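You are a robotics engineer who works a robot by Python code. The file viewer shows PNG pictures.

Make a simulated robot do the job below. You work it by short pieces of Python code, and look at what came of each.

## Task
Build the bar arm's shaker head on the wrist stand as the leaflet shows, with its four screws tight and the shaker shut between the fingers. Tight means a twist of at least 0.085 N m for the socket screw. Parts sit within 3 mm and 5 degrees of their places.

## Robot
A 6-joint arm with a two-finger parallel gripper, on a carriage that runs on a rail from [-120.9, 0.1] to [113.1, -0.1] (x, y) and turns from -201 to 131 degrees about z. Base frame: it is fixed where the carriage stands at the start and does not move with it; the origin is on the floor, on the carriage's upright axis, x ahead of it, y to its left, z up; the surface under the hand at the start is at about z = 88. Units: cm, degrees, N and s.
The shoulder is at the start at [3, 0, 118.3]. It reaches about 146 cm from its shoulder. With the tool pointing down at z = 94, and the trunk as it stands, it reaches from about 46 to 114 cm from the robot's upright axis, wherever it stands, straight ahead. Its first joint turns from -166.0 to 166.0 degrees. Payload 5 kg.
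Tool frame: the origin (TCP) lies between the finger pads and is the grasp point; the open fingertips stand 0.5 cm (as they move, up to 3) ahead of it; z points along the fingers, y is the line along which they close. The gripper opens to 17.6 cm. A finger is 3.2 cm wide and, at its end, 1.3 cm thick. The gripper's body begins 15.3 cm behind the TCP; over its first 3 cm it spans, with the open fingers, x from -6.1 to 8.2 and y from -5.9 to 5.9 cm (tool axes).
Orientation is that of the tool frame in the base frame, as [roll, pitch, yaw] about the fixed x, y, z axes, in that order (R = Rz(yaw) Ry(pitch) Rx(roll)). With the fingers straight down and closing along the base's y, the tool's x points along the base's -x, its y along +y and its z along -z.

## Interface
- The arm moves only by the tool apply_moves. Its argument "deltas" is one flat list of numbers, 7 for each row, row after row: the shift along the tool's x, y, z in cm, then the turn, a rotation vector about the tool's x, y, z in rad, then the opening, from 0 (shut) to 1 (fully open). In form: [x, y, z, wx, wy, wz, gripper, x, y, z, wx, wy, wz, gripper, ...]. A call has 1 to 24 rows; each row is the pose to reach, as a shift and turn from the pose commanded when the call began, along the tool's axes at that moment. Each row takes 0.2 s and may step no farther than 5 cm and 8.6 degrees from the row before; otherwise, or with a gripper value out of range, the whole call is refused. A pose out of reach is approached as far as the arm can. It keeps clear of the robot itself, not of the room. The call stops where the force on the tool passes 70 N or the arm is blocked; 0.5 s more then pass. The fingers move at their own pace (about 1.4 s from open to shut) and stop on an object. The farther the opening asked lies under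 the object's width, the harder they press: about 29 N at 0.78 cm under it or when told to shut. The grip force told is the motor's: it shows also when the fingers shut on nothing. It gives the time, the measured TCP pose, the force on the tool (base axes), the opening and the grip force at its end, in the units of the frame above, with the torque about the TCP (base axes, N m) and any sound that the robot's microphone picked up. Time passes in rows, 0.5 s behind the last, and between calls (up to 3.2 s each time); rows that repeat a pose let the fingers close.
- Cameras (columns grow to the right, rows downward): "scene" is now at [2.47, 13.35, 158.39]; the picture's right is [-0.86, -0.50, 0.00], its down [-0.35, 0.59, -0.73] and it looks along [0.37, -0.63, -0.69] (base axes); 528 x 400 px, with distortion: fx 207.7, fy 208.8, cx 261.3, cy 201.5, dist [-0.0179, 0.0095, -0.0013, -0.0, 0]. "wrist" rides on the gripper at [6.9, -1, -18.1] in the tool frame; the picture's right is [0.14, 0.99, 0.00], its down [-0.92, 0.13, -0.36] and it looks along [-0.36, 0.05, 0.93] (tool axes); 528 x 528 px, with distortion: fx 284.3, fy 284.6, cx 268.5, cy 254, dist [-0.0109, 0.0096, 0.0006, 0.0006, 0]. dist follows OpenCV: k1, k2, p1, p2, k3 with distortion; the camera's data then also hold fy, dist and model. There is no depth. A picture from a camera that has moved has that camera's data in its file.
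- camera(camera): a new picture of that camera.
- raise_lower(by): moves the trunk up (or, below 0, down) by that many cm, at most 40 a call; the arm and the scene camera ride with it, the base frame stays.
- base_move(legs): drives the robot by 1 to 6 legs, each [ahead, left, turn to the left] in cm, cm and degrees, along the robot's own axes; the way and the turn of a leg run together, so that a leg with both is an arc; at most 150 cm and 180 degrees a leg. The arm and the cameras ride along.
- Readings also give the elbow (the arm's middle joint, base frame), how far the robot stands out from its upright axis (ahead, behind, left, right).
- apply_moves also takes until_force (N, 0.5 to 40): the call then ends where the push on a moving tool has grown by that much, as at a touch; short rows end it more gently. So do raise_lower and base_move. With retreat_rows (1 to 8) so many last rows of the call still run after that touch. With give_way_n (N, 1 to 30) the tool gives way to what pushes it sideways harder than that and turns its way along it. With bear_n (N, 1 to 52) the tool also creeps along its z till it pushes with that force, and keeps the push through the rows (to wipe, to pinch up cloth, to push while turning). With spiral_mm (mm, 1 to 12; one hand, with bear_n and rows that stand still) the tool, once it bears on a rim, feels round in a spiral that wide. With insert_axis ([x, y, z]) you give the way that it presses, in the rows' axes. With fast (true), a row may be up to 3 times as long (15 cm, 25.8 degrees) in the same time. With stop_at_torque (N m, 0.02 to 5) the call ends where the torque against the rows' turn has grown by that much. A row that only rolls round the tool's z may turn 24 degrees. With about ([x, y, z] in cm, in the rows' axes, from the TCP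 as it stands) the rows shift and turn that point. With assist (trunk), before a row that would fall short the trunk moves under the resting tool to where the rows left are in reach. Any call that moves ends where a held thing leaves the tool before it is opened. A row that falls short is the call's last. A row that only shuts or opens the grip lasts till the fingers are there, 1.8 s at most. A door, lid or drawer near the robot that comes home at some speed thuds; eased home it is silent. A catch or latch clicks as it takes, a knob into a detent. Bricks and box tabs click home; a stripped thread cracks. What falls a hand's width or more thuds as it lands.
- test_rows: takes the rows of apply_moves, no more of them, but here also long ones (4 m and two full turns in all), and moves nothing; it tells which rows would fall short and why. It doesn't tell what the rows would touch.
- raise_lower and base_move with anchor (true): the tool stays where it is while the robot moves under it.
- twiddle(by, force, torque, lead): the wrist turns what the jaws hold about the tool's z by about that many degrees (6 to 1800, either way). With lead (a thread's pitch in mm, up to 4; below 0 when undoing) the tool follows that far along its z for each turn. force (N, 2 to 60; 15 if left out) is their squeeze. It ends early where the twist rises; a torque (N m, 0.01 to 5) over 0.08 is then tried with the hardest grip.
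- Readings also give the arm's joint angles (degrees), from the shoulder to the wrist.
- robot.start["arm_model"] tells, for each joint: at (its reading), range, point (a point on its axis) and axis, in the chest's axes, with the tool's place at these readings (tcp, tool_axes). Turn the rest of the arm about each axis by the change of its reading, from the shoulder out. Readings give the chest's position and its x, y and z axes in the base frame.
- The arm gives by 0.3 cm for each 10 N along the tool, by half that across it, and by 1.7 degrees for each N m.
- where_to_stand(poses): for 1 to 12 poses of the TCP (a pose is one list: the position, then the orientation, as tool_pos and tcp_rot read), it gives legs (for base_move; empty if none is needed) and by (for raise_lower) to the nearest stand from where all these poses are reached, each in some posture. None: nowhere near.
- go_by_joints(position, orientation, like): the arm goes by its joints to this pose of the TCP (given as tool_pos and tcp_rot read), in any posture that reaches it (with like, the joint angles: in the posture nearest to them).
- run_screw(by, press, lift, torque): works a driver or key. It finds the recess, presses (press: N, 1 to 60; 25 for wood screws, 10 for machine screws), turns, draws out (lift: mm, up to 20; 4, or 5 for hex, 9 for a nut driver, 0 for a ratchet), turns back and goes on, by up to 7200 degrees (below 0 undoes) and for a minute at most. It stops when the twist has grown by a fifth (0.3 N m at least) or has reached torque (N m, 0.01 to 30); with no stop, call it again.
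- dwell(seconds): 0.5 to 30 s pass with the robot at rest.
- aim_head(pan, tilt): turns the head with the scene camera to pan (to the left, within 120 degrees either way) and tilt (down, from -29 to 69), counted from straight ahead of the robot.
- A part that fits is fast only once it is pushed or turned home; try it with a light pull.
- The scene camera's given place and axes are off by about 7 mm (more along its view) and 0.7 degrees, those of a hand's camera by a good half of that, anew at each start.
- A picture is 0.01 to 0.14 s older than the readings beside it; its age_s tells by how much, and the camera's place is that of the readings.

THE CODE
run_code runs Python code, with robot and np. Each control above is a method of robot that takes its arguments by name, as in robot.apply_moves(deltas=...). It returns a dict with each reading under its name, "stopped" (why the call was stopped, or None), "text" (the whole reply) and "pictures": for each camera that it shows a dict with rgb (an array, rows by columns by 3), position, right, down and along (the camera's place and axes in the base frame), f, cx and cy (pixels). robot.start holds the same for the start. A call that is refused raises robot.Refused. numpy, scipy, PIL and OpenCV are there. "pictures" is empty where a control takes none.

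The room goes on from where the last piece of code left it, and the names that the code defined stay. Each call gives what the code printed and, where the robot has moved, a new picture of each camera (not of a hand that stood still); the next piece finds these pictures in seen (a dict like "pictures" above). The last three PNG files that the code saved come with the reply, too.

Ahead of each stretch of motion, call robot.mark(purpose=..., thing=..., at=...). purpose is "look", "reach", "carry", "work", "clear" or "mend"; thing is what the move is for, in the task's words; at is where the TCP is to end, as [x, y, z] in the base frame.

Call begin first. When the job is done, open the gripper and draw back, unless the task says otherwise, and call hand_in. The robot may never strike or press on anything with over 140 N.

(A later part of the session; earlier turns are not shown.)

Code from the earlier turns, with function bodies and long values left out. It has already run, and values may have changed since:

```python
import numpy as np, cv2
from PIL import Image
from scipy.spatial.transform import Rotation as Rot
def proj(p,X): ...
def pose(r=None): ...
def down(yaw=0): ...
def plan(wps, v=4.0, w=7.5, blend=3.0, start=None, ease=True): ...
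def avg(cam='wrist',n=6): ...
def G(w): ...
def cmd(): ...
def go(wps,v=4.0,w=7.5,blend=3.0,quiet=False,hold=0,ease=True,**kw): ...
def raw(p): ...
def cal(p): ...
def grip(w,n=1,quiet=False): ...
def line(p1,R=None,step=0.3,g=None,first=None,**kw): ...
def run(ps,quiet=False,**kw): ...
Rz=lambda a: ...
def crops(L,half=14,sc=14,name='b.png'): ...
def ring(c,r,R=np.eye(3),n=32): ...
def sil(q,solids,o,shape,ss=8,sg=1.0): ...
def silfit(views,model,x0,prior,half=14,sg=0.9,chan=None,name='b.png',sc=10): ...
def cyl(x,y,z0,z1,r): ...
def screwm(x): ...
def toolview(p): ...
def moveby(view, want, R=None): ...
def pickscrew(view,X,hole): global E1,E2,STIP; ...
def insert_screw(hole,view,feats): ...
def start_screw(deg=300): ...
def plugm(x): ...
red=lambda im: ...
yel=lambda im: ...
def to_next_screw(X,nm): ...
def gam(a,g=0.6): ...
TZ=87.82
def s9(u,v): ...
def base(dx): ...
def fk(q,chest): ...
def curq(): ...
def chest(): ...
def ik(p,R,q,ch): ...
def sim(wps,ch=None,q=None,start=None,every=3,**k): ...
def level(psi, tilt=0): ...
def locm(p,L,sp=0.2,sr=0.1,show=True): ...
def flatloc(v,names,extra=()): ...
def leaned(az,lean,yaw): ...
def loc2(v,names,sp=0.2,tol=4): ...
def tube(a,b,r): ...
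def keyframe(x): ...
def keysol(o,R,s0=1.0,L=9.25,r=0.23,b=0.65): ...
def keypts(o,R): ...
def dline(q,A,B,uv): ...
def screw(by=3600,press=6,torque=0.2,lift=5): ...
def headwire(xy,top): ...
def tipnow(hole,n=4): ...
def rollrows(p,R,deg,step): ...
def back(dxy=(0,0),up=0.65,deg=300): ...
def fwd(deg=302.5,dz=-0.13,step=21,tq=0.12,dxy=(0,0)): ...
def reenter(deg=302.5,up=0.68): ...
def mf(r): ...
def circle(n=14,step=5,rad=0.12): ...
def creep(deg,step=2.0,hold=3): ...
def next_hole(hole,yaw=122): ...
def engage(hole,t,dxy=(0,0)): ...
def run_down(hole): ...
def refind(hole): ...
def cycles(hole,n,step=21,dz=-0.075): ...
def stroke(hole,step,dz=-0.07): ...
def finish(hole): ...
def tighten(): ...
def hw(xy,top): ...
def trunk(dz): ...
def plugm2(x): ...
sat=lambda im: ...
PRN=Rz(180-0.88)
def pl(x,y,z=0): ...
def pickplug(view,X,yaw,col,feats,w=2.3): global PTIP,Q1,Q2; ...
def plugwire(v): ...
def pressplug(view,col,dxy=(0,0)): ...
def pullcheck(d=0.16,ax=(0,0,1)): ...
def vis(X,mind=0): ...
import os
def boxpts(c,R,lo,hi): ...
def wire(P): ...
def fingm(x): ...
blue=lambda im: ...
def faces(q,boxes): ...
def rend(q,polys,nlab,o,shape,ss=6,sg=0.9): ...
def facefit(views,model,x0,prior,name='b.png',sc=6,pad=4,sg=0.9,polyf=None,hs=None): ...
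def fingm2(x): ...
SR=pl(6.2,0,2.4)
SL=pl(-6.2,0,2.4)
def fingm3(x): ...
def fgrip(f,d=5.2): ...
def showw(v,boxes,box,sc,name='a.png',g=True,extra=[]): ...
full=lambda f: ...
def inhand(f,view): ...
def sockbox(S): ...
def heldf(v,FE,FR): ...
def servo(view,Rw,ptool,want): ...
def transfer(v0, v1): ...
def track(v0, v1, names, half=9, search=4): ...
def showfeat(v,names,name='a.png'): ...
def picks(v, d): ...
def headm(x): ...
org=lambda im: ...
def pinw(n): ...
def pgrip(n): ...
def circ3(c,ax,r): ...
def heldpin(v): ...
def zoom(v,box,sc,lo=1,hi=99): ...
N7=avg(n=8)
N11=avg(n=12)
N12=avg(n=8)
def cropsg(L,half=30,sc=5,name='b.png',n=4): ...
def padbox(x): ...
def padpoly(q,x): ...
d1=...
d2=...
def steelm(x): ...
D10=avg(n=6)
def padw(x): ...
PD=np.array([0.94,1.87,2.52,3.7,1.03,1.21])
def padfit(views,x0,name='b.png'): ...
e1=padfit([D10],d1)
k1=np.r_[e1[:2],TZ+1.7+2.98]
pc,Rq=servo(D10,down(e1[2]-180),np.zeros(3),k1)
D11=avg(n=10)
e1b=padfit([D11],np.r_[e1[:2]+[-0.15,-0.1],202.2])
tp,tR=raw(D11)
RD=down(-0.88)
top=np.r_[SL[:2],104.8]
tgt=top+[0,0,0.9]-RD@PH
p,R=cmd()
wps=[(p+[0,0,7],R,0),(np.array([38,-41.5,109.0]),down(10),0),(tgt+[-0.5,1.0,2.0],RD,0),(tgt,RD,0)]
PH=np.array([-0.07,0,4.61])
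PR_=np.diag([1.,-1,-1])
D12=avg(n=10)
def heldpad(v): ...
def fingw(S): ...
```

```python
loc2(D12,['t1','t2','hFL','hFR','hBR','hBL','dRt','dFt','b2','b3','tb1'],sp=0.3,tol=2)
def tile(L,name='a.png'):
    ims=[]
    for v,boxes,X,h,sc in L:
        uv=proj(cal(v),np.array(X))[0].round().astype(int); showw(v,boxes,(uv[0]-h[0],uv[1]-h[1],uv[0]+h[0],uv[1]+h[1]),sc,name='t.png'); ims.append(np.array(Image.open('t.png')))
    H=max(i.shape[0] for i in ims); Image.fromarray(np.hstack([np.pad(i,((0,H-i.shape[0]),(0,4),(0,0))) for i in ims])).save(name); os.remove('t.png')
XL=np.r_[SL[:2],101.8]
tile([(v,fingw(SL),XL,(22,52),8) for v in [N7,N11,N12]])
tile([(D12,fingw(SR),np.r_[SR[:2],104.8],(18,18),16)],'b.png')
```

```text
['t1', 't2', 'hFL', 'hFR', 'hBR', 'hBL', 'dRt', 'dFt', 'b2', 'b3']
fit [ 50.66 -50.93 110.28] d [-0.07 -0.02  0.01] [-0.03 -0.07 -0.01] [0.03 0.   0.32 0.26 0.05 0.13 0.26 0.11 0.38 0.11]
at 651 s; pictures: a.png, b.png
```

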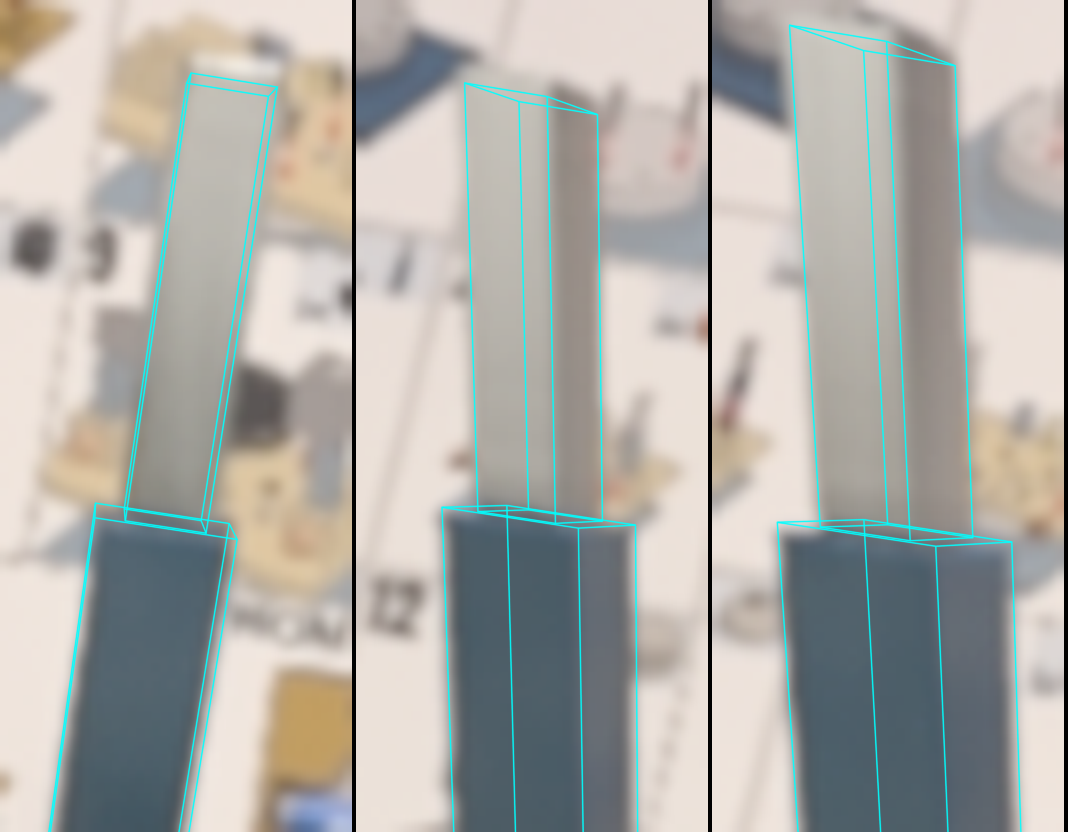

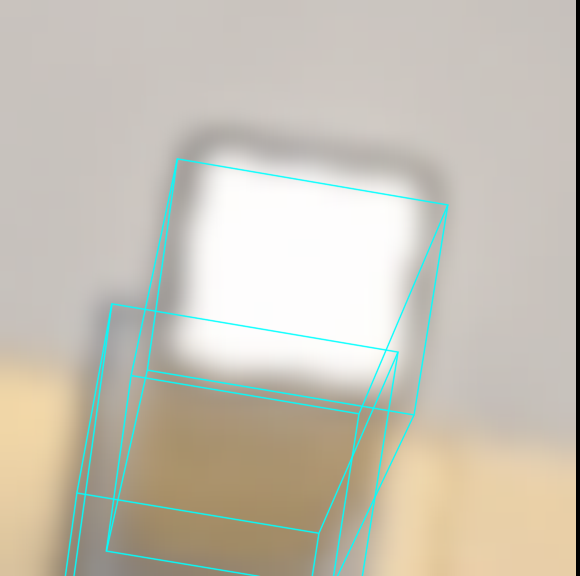

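```python
TL=np.array([50.63,-50.78,104.95]); TR=np.array([38.20,-50.60,104.95])
pc,Rq=servo(D12,RD,PH,TL+[0,0,0.3])
r=go([(pc,Rq,0)],v=0.5,w=2,quiet=True)
UF=['t1','t2','hFL','hFR','hBR','hBL','dRt','dFt','b2','b3']
D13=avg(n=10); transfer(D12,D13); tp,tR=loc2(D13,UF,sp=0.3,tol=2); print('pad bottom',tp+tR@PH,TL,np.degrees(Rot.from_matrix(tR@RD.T).as_rotvec()))
showw(D13,heldpad(D13)+fingw(TL)+sockbox(SL)[:1],(235,185,305,275),10)
```

```text
['t1', 't2', 'hFL', 'hFR', 'hBR', 'hBL', 'dRt', 'dFt', 'b2', 'b3']
fit [ 50.58 -50.79 109.82] d [-0.01 -0.01  0.07] [ 0.01 -0.04  0.03] [0.02 0.09 0.36 0.19 0.09 0.12 0.31 0.17 0.34 0.28]
pad bottom [ 50.64 -50.8  105.21] [ 50.63 -50.78 104.95] [-0.14  0.14 -0.15]
at 651 s; pictures: scene, wrist, a.png
```

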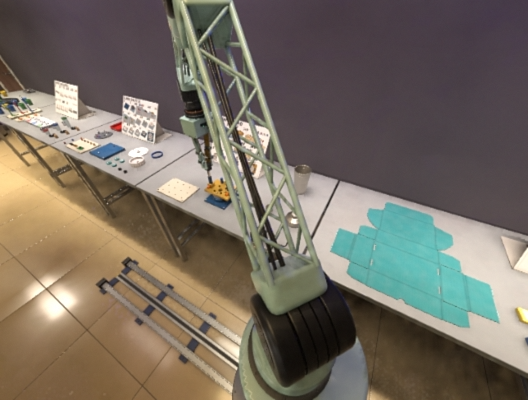

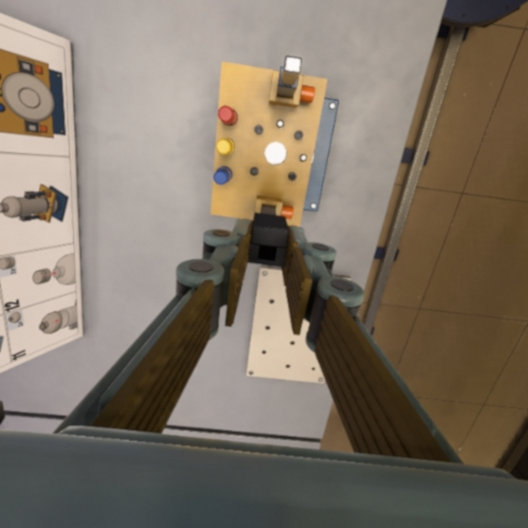

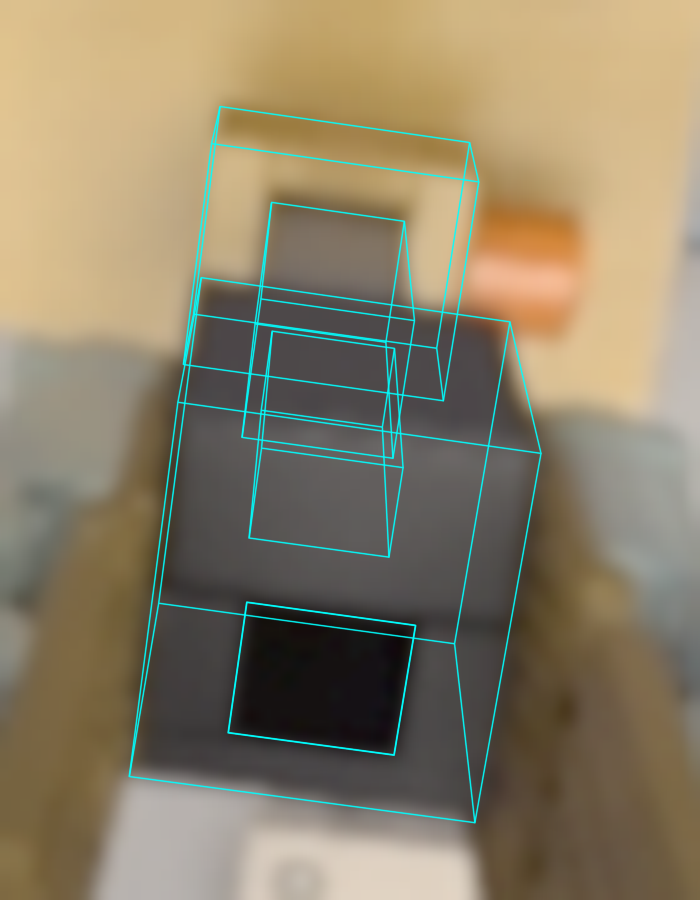

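```python
robot.mark(purpose='work',thing='first pad',at=[50.6,-50.78,105.4])
p,R=cmd(); p0=pose()[0]
r=line(p+[0,0.02,-4.7],step=0.2,until_force=7); print(pose()[0]-p0)
D14=avg(n=8); transfer(D13,D14); tp,tR=loc2(D14,UF,sp=0.3,tol=2); print('pad bottom',tp+tR@PH)
showw(D14,heldpad(D14),(235,185,305,275),10)
```

```text
{'time': 652.8, 'stopped': "stopped in row 5: the force on the tool changed by as much as was asked; the commanded pose now lies on the row's line, as far along as the tool got", 'tool_pos': [50.72, -50.78, 109.53], 'tcp_rot': [-179.9, -0.2, 179.0], 'ft_force': [-0.5, -0.4, 0.2], 'moment': [-0.03, 0.01, -0.01], 'width': 2.62, 'gripper_force': 27.8, 'joint angles': [36.4, 42.9, 0.0, 89.0, -0.3, 48.2, -35.2]}
  > joints allow a turn about the tool's z of: [200.0, -130.0]
  > stopped in row 5: the force on the tool changed by as much as was asked; the commanded pose now lies on the row's line, as far along as the tool got
[ 0.14  0.02 -0.19]
['t1', 't2', 'hFL', 'hFR', 'hBR', 'hBL', 'dRt', 'dFt', 'b2', 'b3']
fit [ 50.61 -50.82 109.54] d [-0.11  0.01  0.04] [-0.02 -0.04  0.  ] [0.09 0.08 0.37 0.21 0.02 0.2  0.68 0.17 0.27 0.22]
pad bottom [ 50.66 -50.83 104.93]
at 653 s; pictures: scene, wrist, a.png
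```

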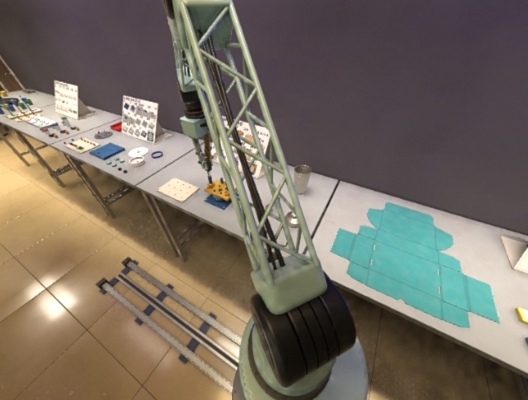

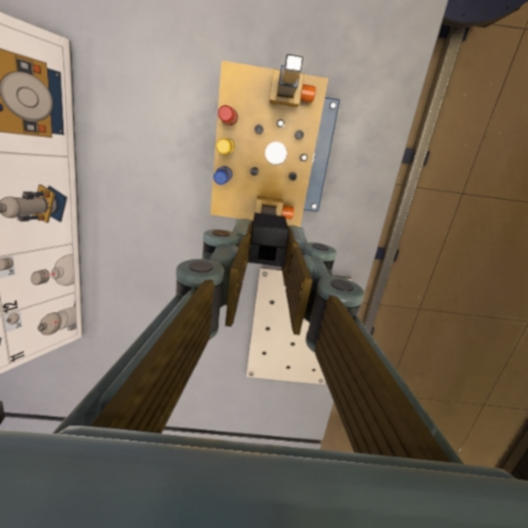

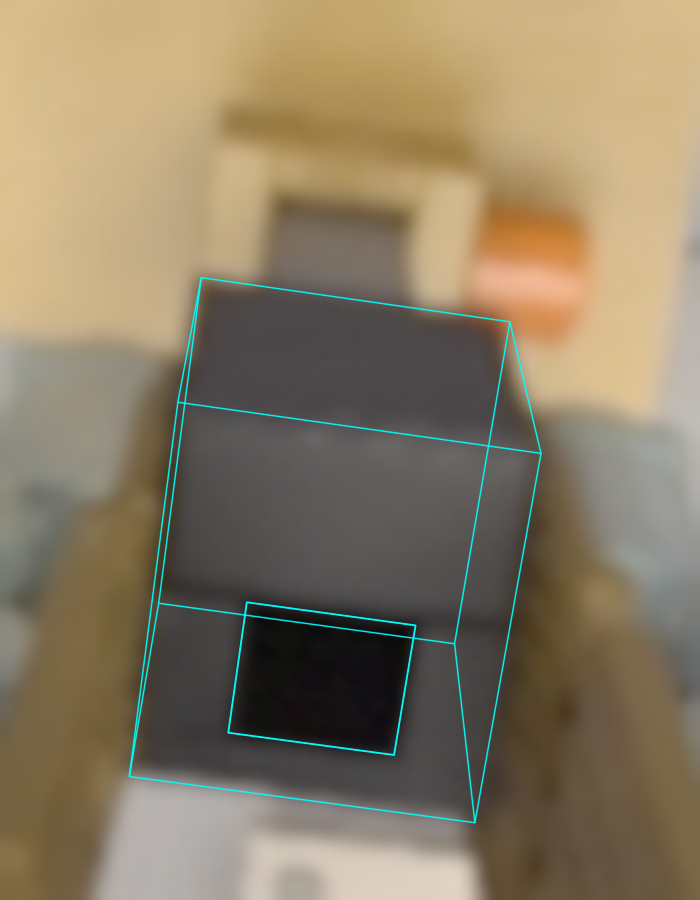

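```python
c=robot.camera(camera='wrist'); print({k:v for k,v in c.items() if k!='pictures'})
print(cmd(),pose())
D14=avg(n=24); transfer(D13,D14); tp,tR=loc2(D14,[n for n in UF if n!='dRt'],sp=0.3,tol=2); print('pad bottom',tp+tR@PH)
Image.fromarray(np.hstack([zoom(v,(250,190,290,270),12) for v in [D13,D14]])).save('a.png')
```

```text
{'stopped': None, 'text': 'taken', 'taken': ''}
(array([ 50.5 , -50.6 , 109.53]), array([[-1.  ,  0.01,  0.  ],
       [ 0.01,  1.  ,  0.  ],
       [-0.  ,  0.  , -1.  ]])) (array([ 50.72, -50.78, 109.53]), array([[-1.  ,  0.02, -0.  ],
       [ 0.02,  1.  , -0.  ],
       [ 0.  , -0.  , -1.  ]]))
['t1', 't2', 'hFL', 'hFR', 'hBR', 'hBL', 'dFt', 'b2', 'b3']
fit [ 50.61 -50.81 109.52] d [-0.11  0.02  0.02] [-0.03 -0.05 -0.01] [0.08 0.08 0.33 0.19 0.09 0.18 0.23 0.19 0.2 ]
pad bottom [ 50.67 -50.82 104.91]
at 653 s; pictures: a.png
```

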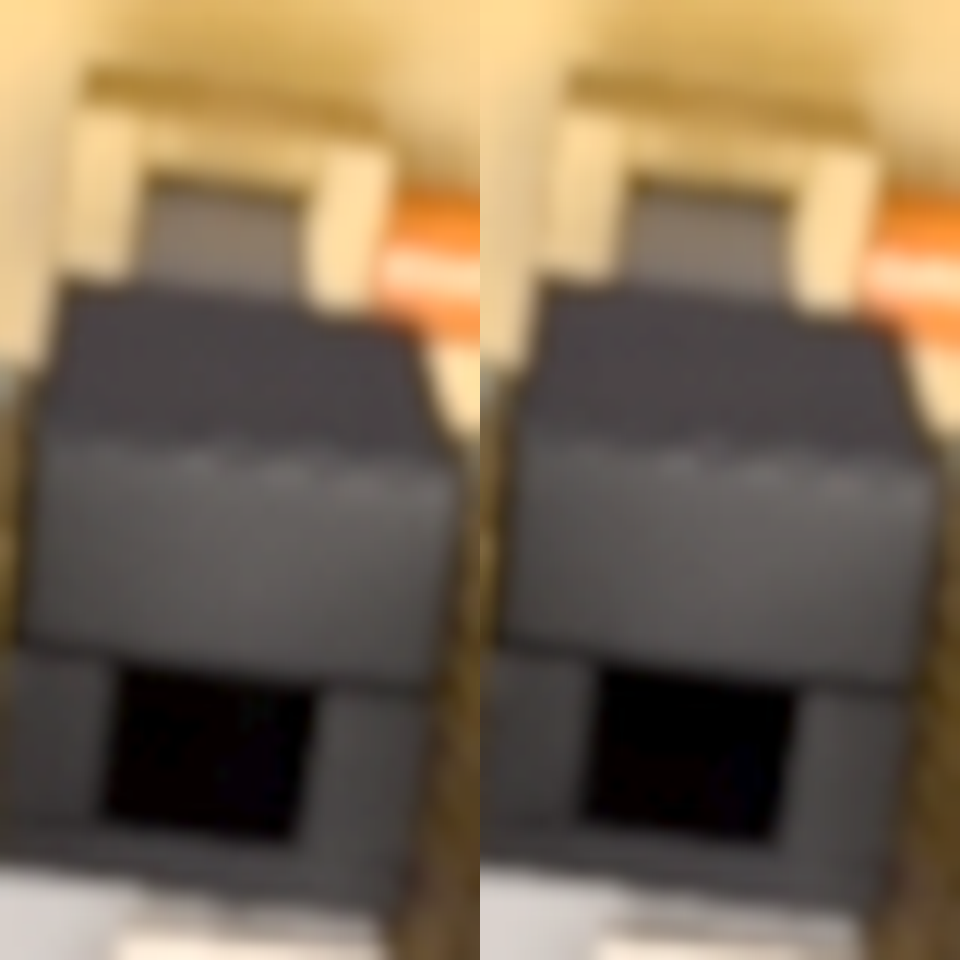

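```python
p,R=cmd(); p0=pose()[0]
r=line(p+[-0.08,0.03,-4.5],step=0.2,first=p+[-0.08,0.03,0.1],until_force=7); print(pose()[0]-p0)
D15=avg(n=8); transfer(D14,D15); tp,tR=loc2(D15,[n for n in UF if n!='dRt'],sp=0.3,tol=2); print('pad bottom',tp+tR@PH)
showw(D15,heldpad(D15),(235,185,305,275),8)
```

```text
{'time': 658.2, 'stopped': "stopped in row 24: the force on the tool changed by as much as was asked; the commanded pose now lies on the row's line, as far along as the tool got", 'tool_pos': [50.68, -50.82, 105.47], 'tcp_rot': [-179.9, -0.2, 179.0], 'ft_force': [-0.1, 0.1, 0.8], 'moment': [0.02, -0.01, -0.03], 'width': 2.62, 'gripper_force': 27.9, 'joint angles': [36.4, 45.0, 0.0, 90.2, -0.3, 44.8, -35.1]}
  > joints allow a turn about the tool's z of: [200.0, -130.0]
  > stopped in row 24: the force on the tool changed by as much as was asked; the commanded pose now lies on the row's line, as far along as the tool got
[-0.04 -0.04 -4.06]
['t1', 't2', 'hFL', 'hFR', 'hBR', 'hBL', 'dFt', 'b2', 'b3']
fit [ 50.58 -50.8  105.53] d [-0.1   0.01  0.09] [ 0.01 -0.1  -0.02] [0.1  0.09 0.36 0.13 0.06 0.3  0.24 0.28 0.21]
pad bottom [ 50.64 -50.81 100.92]
at 658 s; pictures: scene, wrist, a.png
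```

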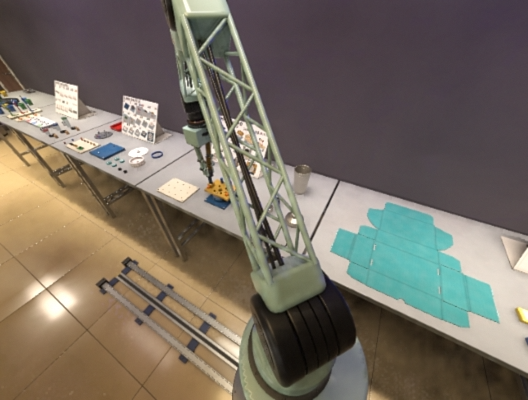

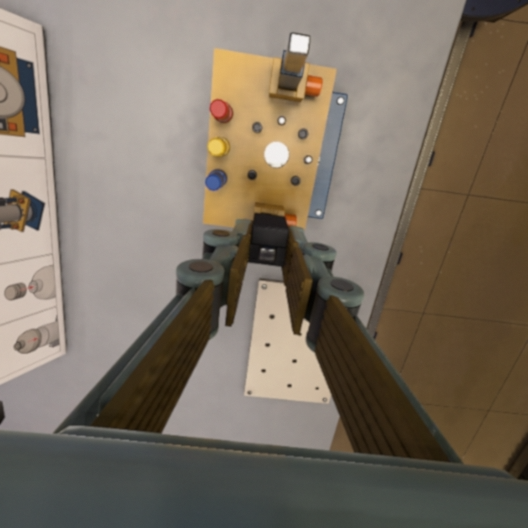

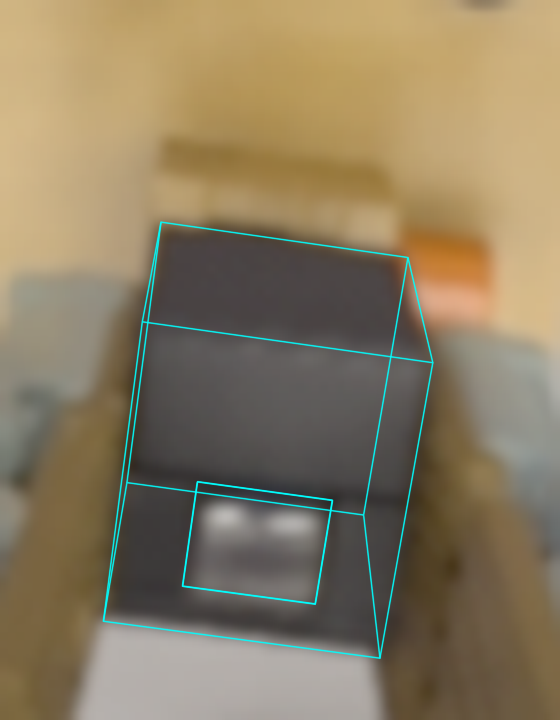

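```python
p,R=cmd(); p0=pose()[0]
r=line(p+[0,0,-0.8],step=0.1,until_force=13); print(pose()[0]-p0)
f=pullcheck(0.12)
```

```text
{'time': 660.2, 'stopped': "stopped in row 7: the force on the tool changed by as much as was asked; the commanded pose now lies on the row's line, as far along as the tool got", 'tool_pos': [50.67, -50.81, 105.47], 'tcp_rot': [180.0, -0.1, 179.0], 'ft_force': [-0.2, 0.2, 0.3], 'moment': [0.0, -0.03, -0.01], 'width': 2.62, 'gripper_force': 27.9, 'joint angles': [36.4, 45.0, 0.0, 90.3, -0.1, 44.8, -35.3]}
  > joints allow a turn about the tool's z of: [200.0, -130.0]
  > stopped in row 7: the force on the tool changed by as much as was asked; the commanded pose now lies on the row's line, as far along as the tool got
[-0.01  0.01  0.  ]
pull [ 0.22  0.17 -0.31] [-0.06  0.04  0.06]
at 662 s; pictures: scene, wrist
```

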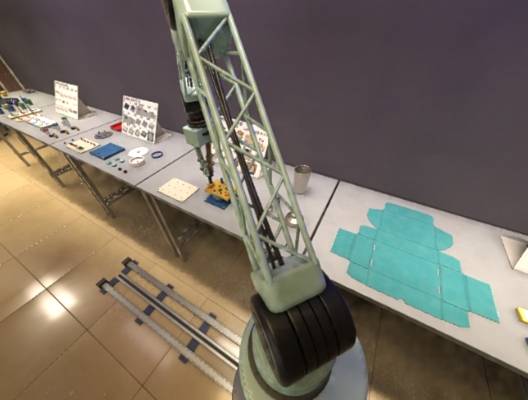

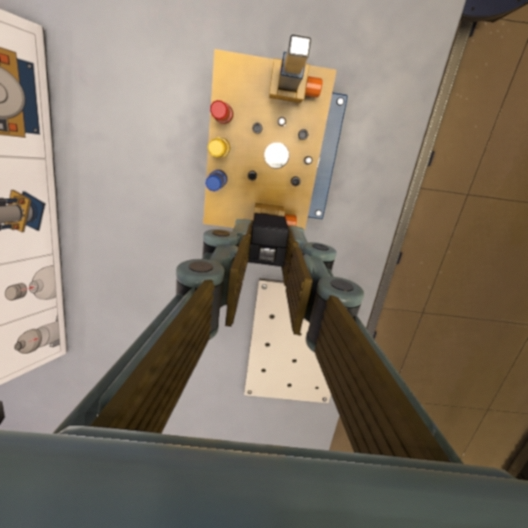

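```python
robot.mark(purpose='clear',thing='first pad',at=[50.6,-50.8,110])
p,R=cmd(); p=p+[0,0,-0.17]
r=run([(p,R,0),(p,R,G(3.8))],quiet=True); r=grip(3.8,quiet=True)
k2=np.r_[d2[:2],TZ+1.7+2.98]
robot.mark(purpose='reach',thing='second pad',at=k2.round(1).tolist())
wps=[(p+[0,0,5.2],R,G(3.8)),(np.array([33,-58.5,109.5]),down(-30),G(3.8)),(k2+[0,0,8.5],down(-61.9),G(3.8)),(k2+[0,0,5],down(-61.9),G(3.8))]
r=go(wps,v=3.3,w=6,blend=1.5)
D16=avg(n=8); print(loc2(D16,['b1','b2','b4','hFR','hBR','dRt','hBL'],sp=0.3,tol=4))
showw(D16,padw(d2),(200,150,340,290),7)
```

```text
{'time': 666.4, 'stopped': None, 'tool_pos': [15.02, -62.19, 97.73], 'tcp_rot': [-179.9, 0.0, 118.0], 'ft_force': [0.8, -0.3, 0.7], 'moment': [0.0, 0.03, 0.04], 'width': 3.84, 'gripper_force': 0.0, 'joint angles': [61.8, 41.7, 0.0, 113.5, -0.2, 24.7, 0.3]}
  > joints allow a turn about the tool's z of: [170.0, -170.0]
['b1']
fit [ 15.18 -62.23  97.85] d [ 0.16 -0.04  0.16] [ 0.   -0.01 -0.  ] [0.01]
(array([ 15.18, -62.23,  97.85]), array([[-0.47,  0.88, -0.  ],
       [ 0.88,  0.47, -0.  ],
       [-0.  , -0.  , -1.  ]]))
at 666 s; pictures: scene, wrist, a.png
```

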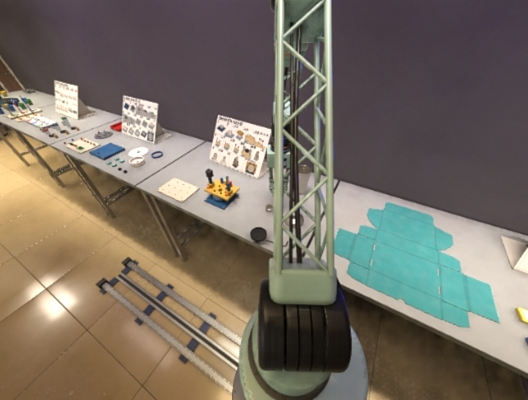

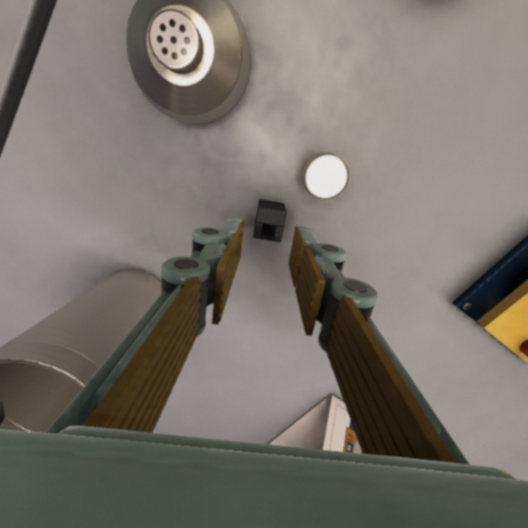

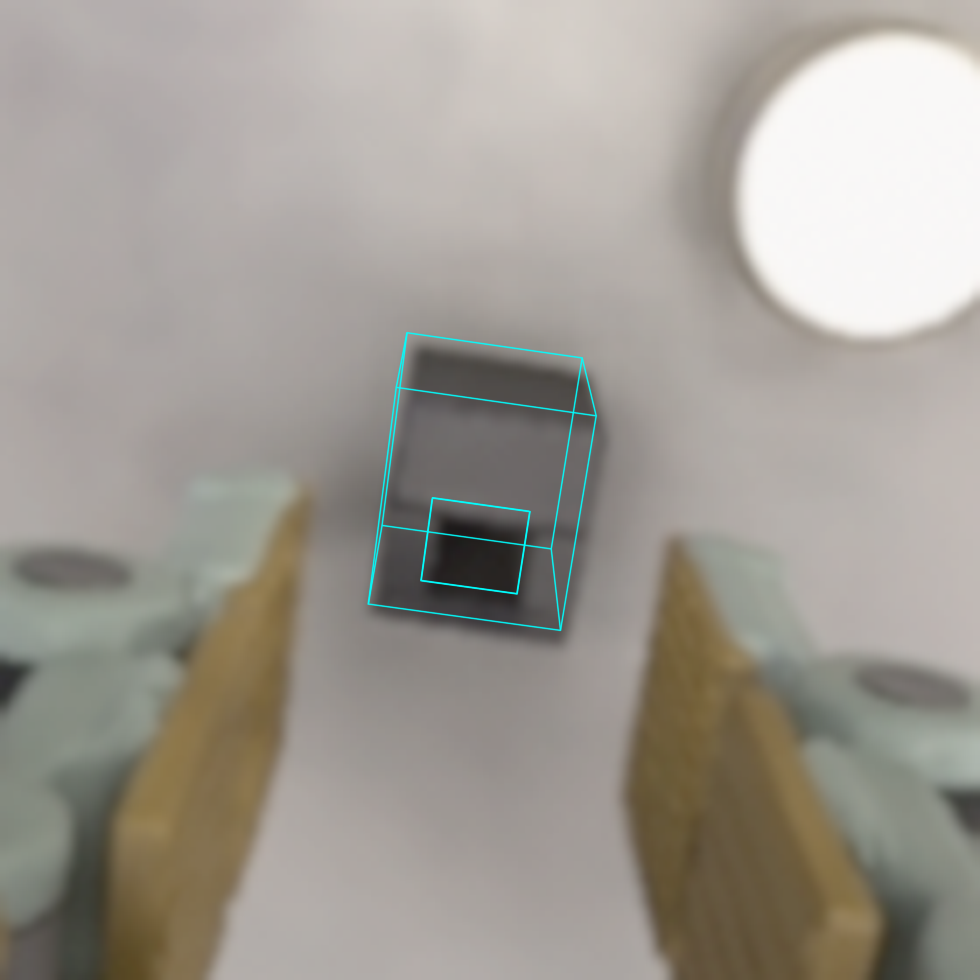

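```python
D16['fit']=raw(D16)
e2=padfit([D16],d2+np.r_[0.05,-0.1,np.zeros(7)],name=None); print(e2)
k2=np.r_[e2[:2],TZ+1.7+2.98]
pc,Rq=servo(D16,down(e2[2]-180),np.zeros(3),k2); p,R=cmd()
r=go([(np.r_[pc[:2],p[2]-1.5],Rq,G(3.8)),(pc,Rq,G(3.8))],v=1.6,blend=0.5,quiet=True)
r=grip(2.0,quiet=True); r=grip(0)
D17=avg(n=12); D17['fit']=raw(D17); tp,tR=raw(D17); az=np.degrees(np.arctan2(tR[1,0],tR[0,0]))
x=facefit([D17],None,tp[:2],[1,1],polyf=lambda q,x:padpoly(q,np.r_[x,az,PD]),name='b.png',sc=10,pad=2)
PH2=tR.T@(np.r_[x,TZ]-tp); print(PH2)
Image.fromarray(np.hstack([zoom(v,(245,205,295,275),10) for v in [D11,D17]])).save('a.png')
```

```text
[ 15.06 -62.14 115.13   0.94   1.87   2.52   3.7    1.03   1.21]
{'time': 669.5, 'stopped': None, 'tool_pos': [15.17, -62.1, 92.45], 'tcp_rot': [-179.8, -0.1, 115.1], 'ft_force': [-0.1, 0.1, -0.6], 'moment': [-0.01, -0.03, 0.0], 'width': 2.67, 'gripper_force': 28.2, 'joint angles': [61.8, 45.9, 0.0, 113.6, -0.3, 20.5, 3.4]}
  > mean force: [-0.35, 0.15, -0.24]
  > joints allow a turn about the tool's z of: [170.0, -170.0]
[ 0.   -0.07  4.6 ]
at 670 s; pictures: scene, wrist, b.png, a.png
```

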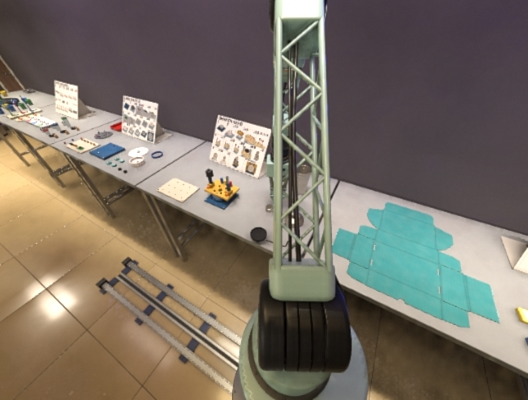

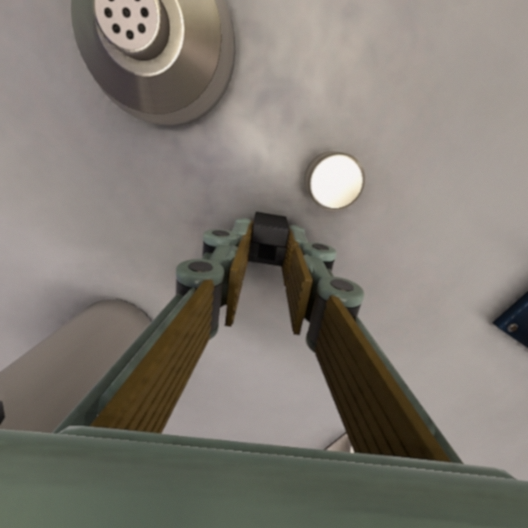

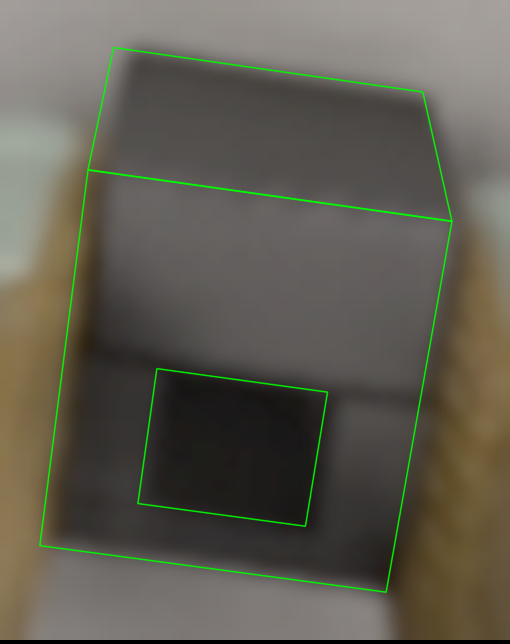

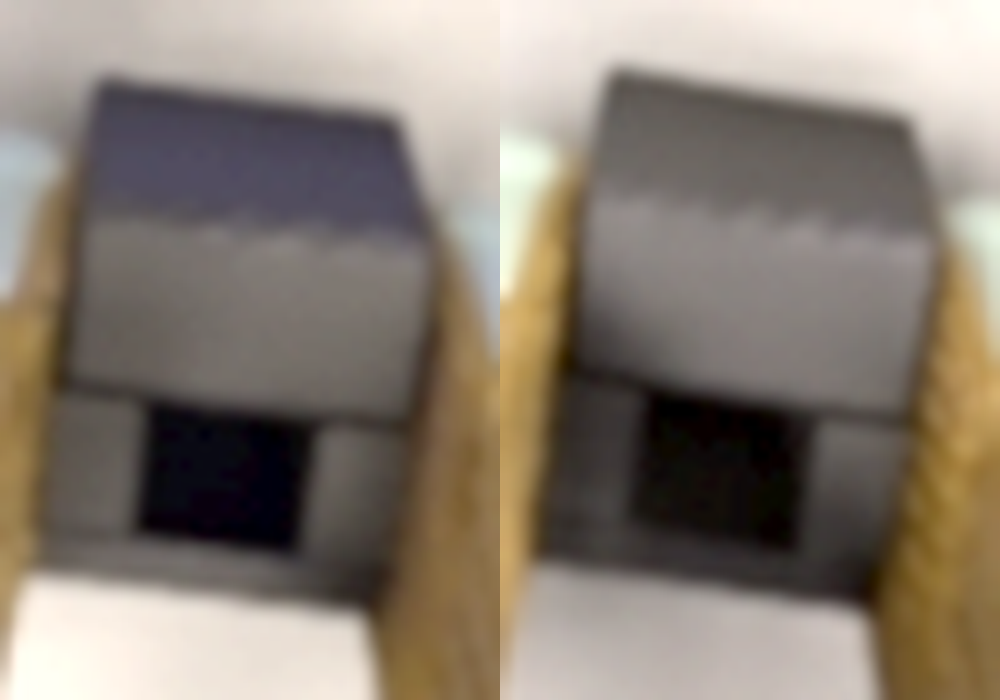

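```python
PH=np.array([0.0,0,4.60]); RD2=down(-180.88)
tgt=TR+[0,0,0.8]-RD2@PH
robot.mark(purpose='carry',thing='second pad',at=[38.2,-50.6,105.4])
p,R=cmd()
wps=[(p+[0,0,6],R,0),(np.array([25,-57.5,108.5]),down(-120),0),(tgt+[-1.0,-0.5,2.0],RD2,0),(tgt,RD2,0)]
sim(wps,v=3.3,w=7,blend=1.5)
r=go(wps,v=3.3,w=7,blend=1.5)
D18=avg(n=10); print(loc2(D18,['hFL','hFR','hBR','hBL','dRt','dFt','b1','b2','b3','b4','t1','t5','tb1'],sp=0.3,tol=4))
showw(D18,heldpad(D18)+fingw(TR)+sockbox(SL)[:1]+sockbox(SR)[:1]+[padbox(np.r_[TL[:2],179.12,PD])+[0,0,100.85-TZ]],(215,20,325,290),4.5)
```

```text
0 [ 15.1 -62.   94.1] [ 62.  45. 114.   0.  22.   2.] step 1 
3 [ 17.1 -61.1 100.4] [ 60.  40. 113.   0.  27.  16.] step 8 
6 [ 20.8 -59.4 104.1] [ 57.  37. 112.   0.  31.  39.] step 8 
9 [ 24.4 -57.8 107.9] [ 54.  35. 110.   0.  35.  63.] step 8 
12 [ 28.4 -55.7 109.6] [ 50.  34. 108.   0.  37.  87.] step 8 
15 [ 32.5 -53.6 110.9] [ 47.  34. 106.   0.  40. 111.] step 8 
18 [ 36.6 -51.4 112.1] [ 43.  34. 104.   0.  42. 134.] step 8 
20 [ 38.2 -50.6 110.4] [ 42.  36. 104.   0.  41. 139.] step 1 
max step 8.048936912436659
{'time': 674.2, 'stopped': None, 'tool_pos': [38.19, -50.66, 110.58], 'tcp_rot': [-179.9, 0.0, -1.0], 'ft_force': [1.0, 0.3, -0.4], 'moment': [-0.05, -0.05, 0.0], 'width': 2.67, 'gripper_force': 27.8, 'joint angles': [42.0, 35.8, 0.0, 103.3, 0.0, 40.9, 138.9]}
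  > joints allow a turn about the tool's z of: [30.0, -310.0]
['hFL', 'hFR', 'hBR', 'hBL', 'dRt', 'dFt', 'b2', 'b3']
fit [ 38.31 -50.86 110.58] d [ 0.09 -0.21  0.02] [-0.04  0.01  0.05] [0.53 0.5  0.32 0.28 0.31 0.41 0.1  0.11]
(array([ 38.31, -50.86, 110.58]), array([[ 1.  , -0.02, -0.  ],
       [-0.02, -1.  , -0.  ],
       [-0.  ,  0.  , -1.  ]]))
at 674 s; pictures: scene, wrist, a.png
```

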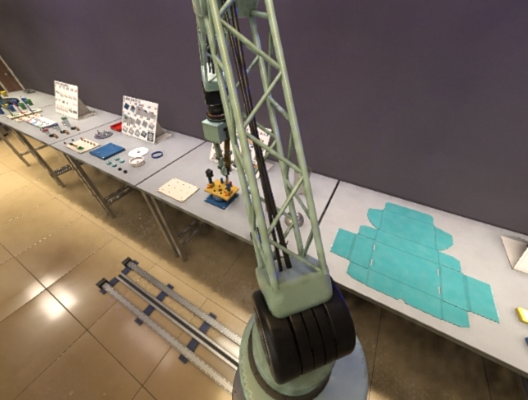

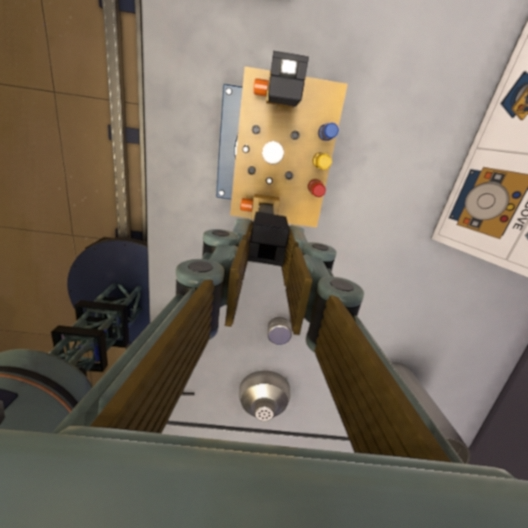

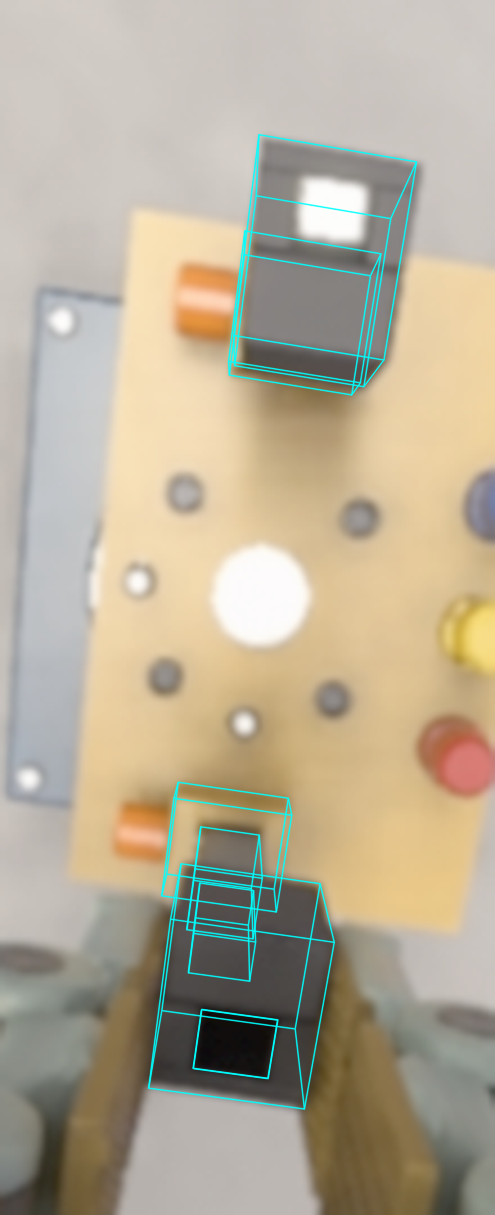

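```python
def topblob(v,X,r=11):
    q=cal(v); uv=proj(q,X)[0]; x0,y0=uv.round().astype(int); g=v['rgb'][y0-r:y0+r+1,x0-r:x0+r+1].astype(float).min(2)
    w=np.clip((g-(g.max()-45))/30,0,1); yy,xx=np.mgrid[y0-r:y0+r+1,x0-r:x0+r+1]; b=np.array([(w*xx).sum(),(w*yy).sum()])/w.sum()
    d=np.array([(b[0]-q['cx'])/q['f'],(b[1]-q['cy'])/q['fy'],1]); P=X.copy()
    for i in range(5):
        J=np.array([(proj(q,P+h)[0]-proj(q,P)[0])/0.01 for h in ([0.01,0,0],[0,0.01,0])]).T; P[:2]+=np.linalg.solve(J,b-proj(q,P)[0])
    return P
for v in [D12,D13,D14,D15]: print(topblob(v,TR))
print('left',topblob(D18,TL),TL)
TR2=np.mean([topblob(v,TR) for v in [D13,D14,D15]],0)
pc,Rq=servo(D18,RD2,PH,TR2+[0,0,0.3])
r=go([(pc,Rq,0)],v=0.5,w=2,quiet=True)
UG=['hFL','hFR','hBR','hBL','dRt','dFt','b2','b3']
D19=avg(n=12); transfer(D18,D19); tp,tR=loc2(D19,UG,sp=0.3,tol=2); print('pad bottom',tp+tR@PH,TR2,np.degrees(Rot.from_matrix(tR@RD2.T).as_rotvec()),topblob(D19,TL))
showw(D19,heldpad(D19)+fingw(TR2)+sockbox(SR)[:1],(235,185,305,275),10)
```

```text
[ 38.22 -50.59 104.95]
[ 38.23 -50.59 104.95]
[ 38.23 -50.58 104.95]
[ 38.21 -50.59 104.95]
left [ 50.65 -50.82 104.95] [ 50.63 -50.78 104.95]
['hFL', 'hFR', 'hBR', 'hBL', 'dRt', 'dFt', 'b2', 'b3']
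fit [ 38.26 -50.55 109.9 ] d [ 0.03 -0.21  0.14] [-0.03 -0.04 -0.04] [0.56 0.75 0.21 0.42 0.39 0.56 0.15 0.1 ]
pad bottom [ 38.26 -50.55 105.3 ] [ 38.22 -50.59 104.95] [ 0.   -0.01 -0.09] [ 50.67 -50.83 104.95]
at 675 s; pictures: scene, wrist, a.png
```

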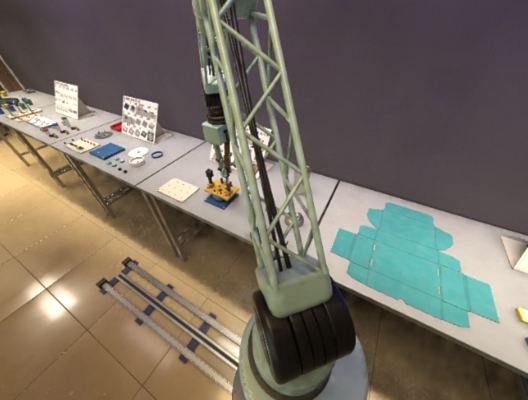

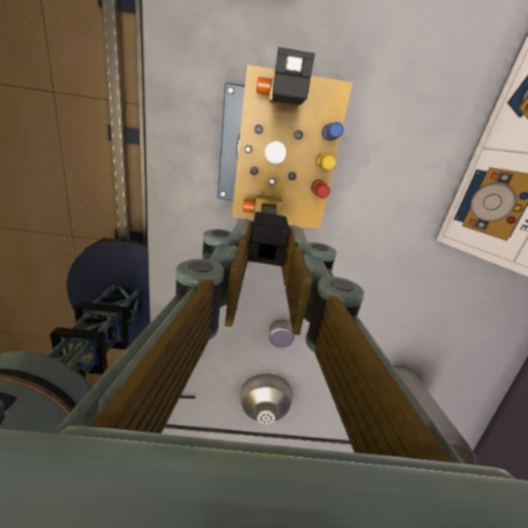

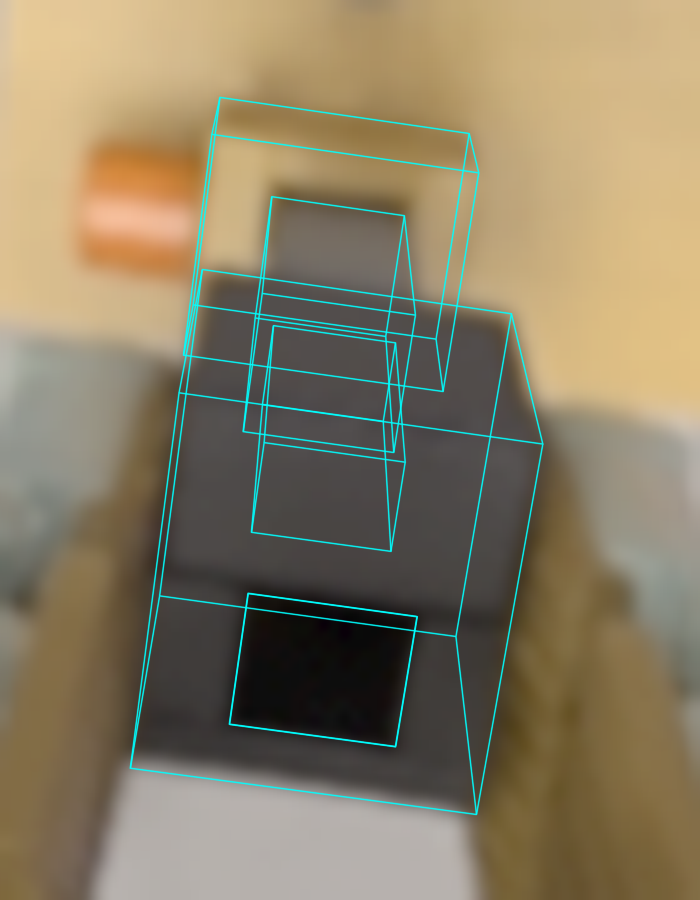

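```python
robot.mark(purpose='work',thing='second pad',at=[38.2,-50.6,105.4])
p,R=cmd(); p0=pose()[0]
r=line(p+[-0.03,-0.06,-5.0],step=0.22,first=p+[-0.03,-0.06,-0.1],until_force=8); print(pose()[0]-p0)
D20=avg(n=10); transfer(D19,D20); tp,tR=loc2(D20,UG,sp=0.3,tol=2); print('pad bottom',tp+tR@PH)
showw(D20,heldpad(D20),(235,185,305,275),8)
```

```text
{'time': 680.3, 'stopped': "stopped in row 24: the force on the tool changed by as much as was asked; the commanded pose now lies on the row's line, as far along as the tool got", 'tool_pos': [38.15, -50.66, 105.48], 'tcp_rot': [-179.9, 0.0, -0.9], 'ft_force': [0.4, -0.3, 0.1], 'moment': [0.01, -0.03, -0.02], 'width': 2.67, 'gripper_force': 28.0, 'joint angles': [42.0, 38.9, 0.0, 105.0, 0.1, 36.2, 138.9]}
  > joints allow a turn about the tool's z of: [30.0, -310.0]
  > stopped in row 24: the force on the tool changed by as much as was asked; the commanded pose now lies on the row's line, as far along as the tool got
[-0.02 -0.35 -4.25]
['hBR', 'hBL', 'dRt', 'dFt', 'b2', 'b3']
fit [ 38.24 -50.66 105.56] d [ 0.1  -0.09  0.11] [-0.03 -0.02 -0.01] [0.35 0.29 0.39 0.4  0.09 0.11]
pad bottom [ 38.24 -50.65 100.96]
at 680 s; pictures: scene, wrist, a.png
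```

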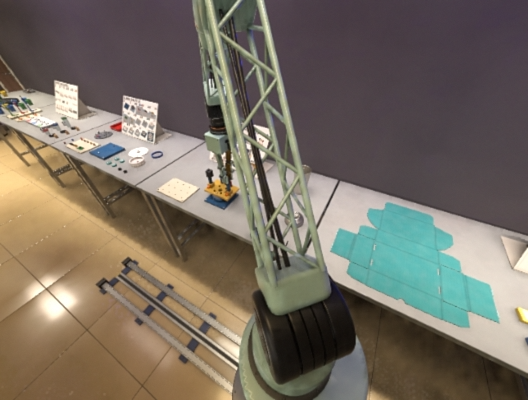

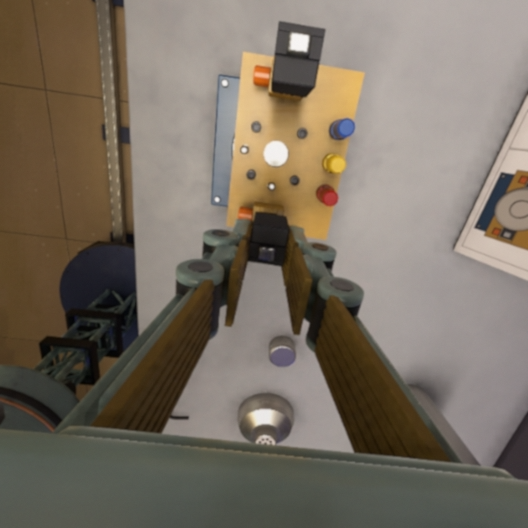

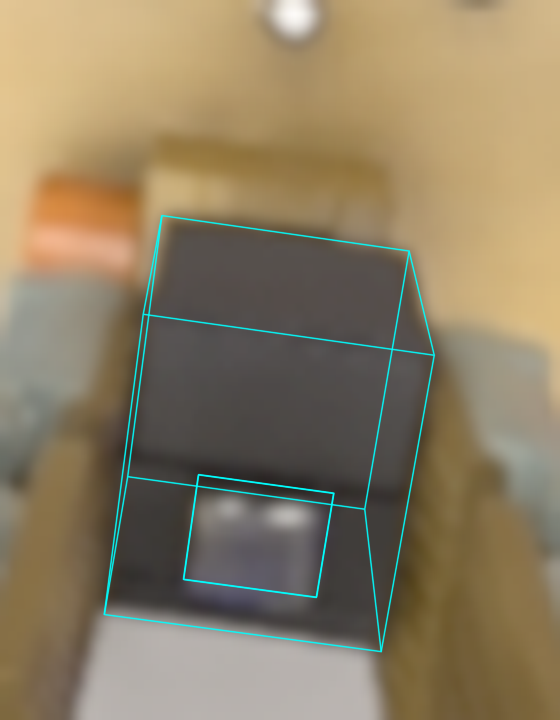

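```python
V={k:v for k,v in globals().items() if isinstance(v,dict) and 'rgb' in v and 'position' in v}
for nm,X in [('seat',[12.7,-37.4,90]),('tin',[9.1,-78.5,96]),('lid',[2.6,-55.2,91]),('cap',[17.2,-55.9,89.5])]: print(nm,vis(X)[:22])
cropsg([(k[1],[12.7,-37.4,89.5]) for k in vis([12.7,-37.4,90])[:12]],half=75,sc=2,name='b1.png')
```

```text
seat [(17.7, 'D11', [384, 84], False), (22.4, 'D10', [360, 91], True), (23.9, 'K7', [244, 373], False), (24.0, 'K3', [242, 372], False), (24.1, 'K4', [243, 368], False), (24.5, 'K6', [243, 364], False), (24.6, 'K5', [243, 364], False), (25.3, 'K2', [245, 359], False), (25.9, 'K8', [246, 354], False), (33.1, 'KP', [248, 306], False), (33.3, 'K1', [250, 303], False), (33.6, 'E5', [474, 389], True), (34.1, 'E3', [472, 381], True), (35.2, 'E2', [464, 378], True), (35.4, 'E4', [465, 376], True), (42.4, 'D20', [158, 364], True), (43.7, 'K19', [152, 408], True), (46.5, 'D19', [168, 345], True), (47.1, 'D18', [167, 342], True)]
tin [(19.8, 'D17', [65, 414], True), (24.4, 'D16', [100, 353], True), (44.2, 'D19', [422, 417], True), (44.9, 'D18', [417, 413], True), (50.4, 'F11', [426, 229], True), (51.2, 'F10', [421, 241], True), (51.3, 'F5', [491, 238], True), (51.3, 'F9', [421, 243], True), (51.7, 'N12', [423, 208], True), (52.1, 'F8', [417, 244], True), (52.2, 'N6', [489, 217], True), (52.5, 'F4', [482, 251], True), (53.0, 'N7', [487, 216], True), (53.2, 'F3', [480, 255], True), (55.0, 'N11', [413, 205], True), (55.3, 'N5', [476, 213], True), (55.8, 'N4', [474, 213], True), (55.8, 'N4b', [474, 213], True)]
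lid [(16.0, 'D17', [149, 40], True), (18.4, 'K5', [10, 200], False), (19.1, 'K2', [20, 200], False), (19.7, 'K8', [30, 199], False), (20.8, 'D16', [187, 58], True), (26.9, 'KP', [89, 182], False), (27.1, 'K1', [95, 177], False), (50.1, 'D19', [268, 405], True), (50.7, 'D18', [266, 402], True)]
cap [(20.6, 'D17', [338, 190], True), (24.2, 'K7', [22, 365], False), (24.3, 'K3', [21, 363], False), (24.4, 'K4', [23, 360], False), (24.8, 'K6', [26, 357], False), (24.9, 'K5', [27, 356], False), (25.5, 'D16', [328, 183], True), (25.6, 'K2', [34, 352], False), (26.2, 'K8', [41, 347], False), (31.3, 'F11', [444, 334], True), (32.1, 'F10', [435, 351], True), (32.2, 'F9', [435, 353], True), (32.4, 'N12', [441, 297], True), (33.0, 'F8', [430, 354], True), (33.4, 'KP', [87, 302], False), (33.5, 'K1', [90, 296], False), (35.7, 'N11', [424, 284], True), (36.6, 'N4', [516, 296], True), (36.6, 'N4b', [516, 296], True), (42.2, 'D20', [284, 350], True), (44.2, 'K19', [275, 402], True), (46.2, 'D19', [284, 333], True)]
at 680 s; pictures: b1.png
```

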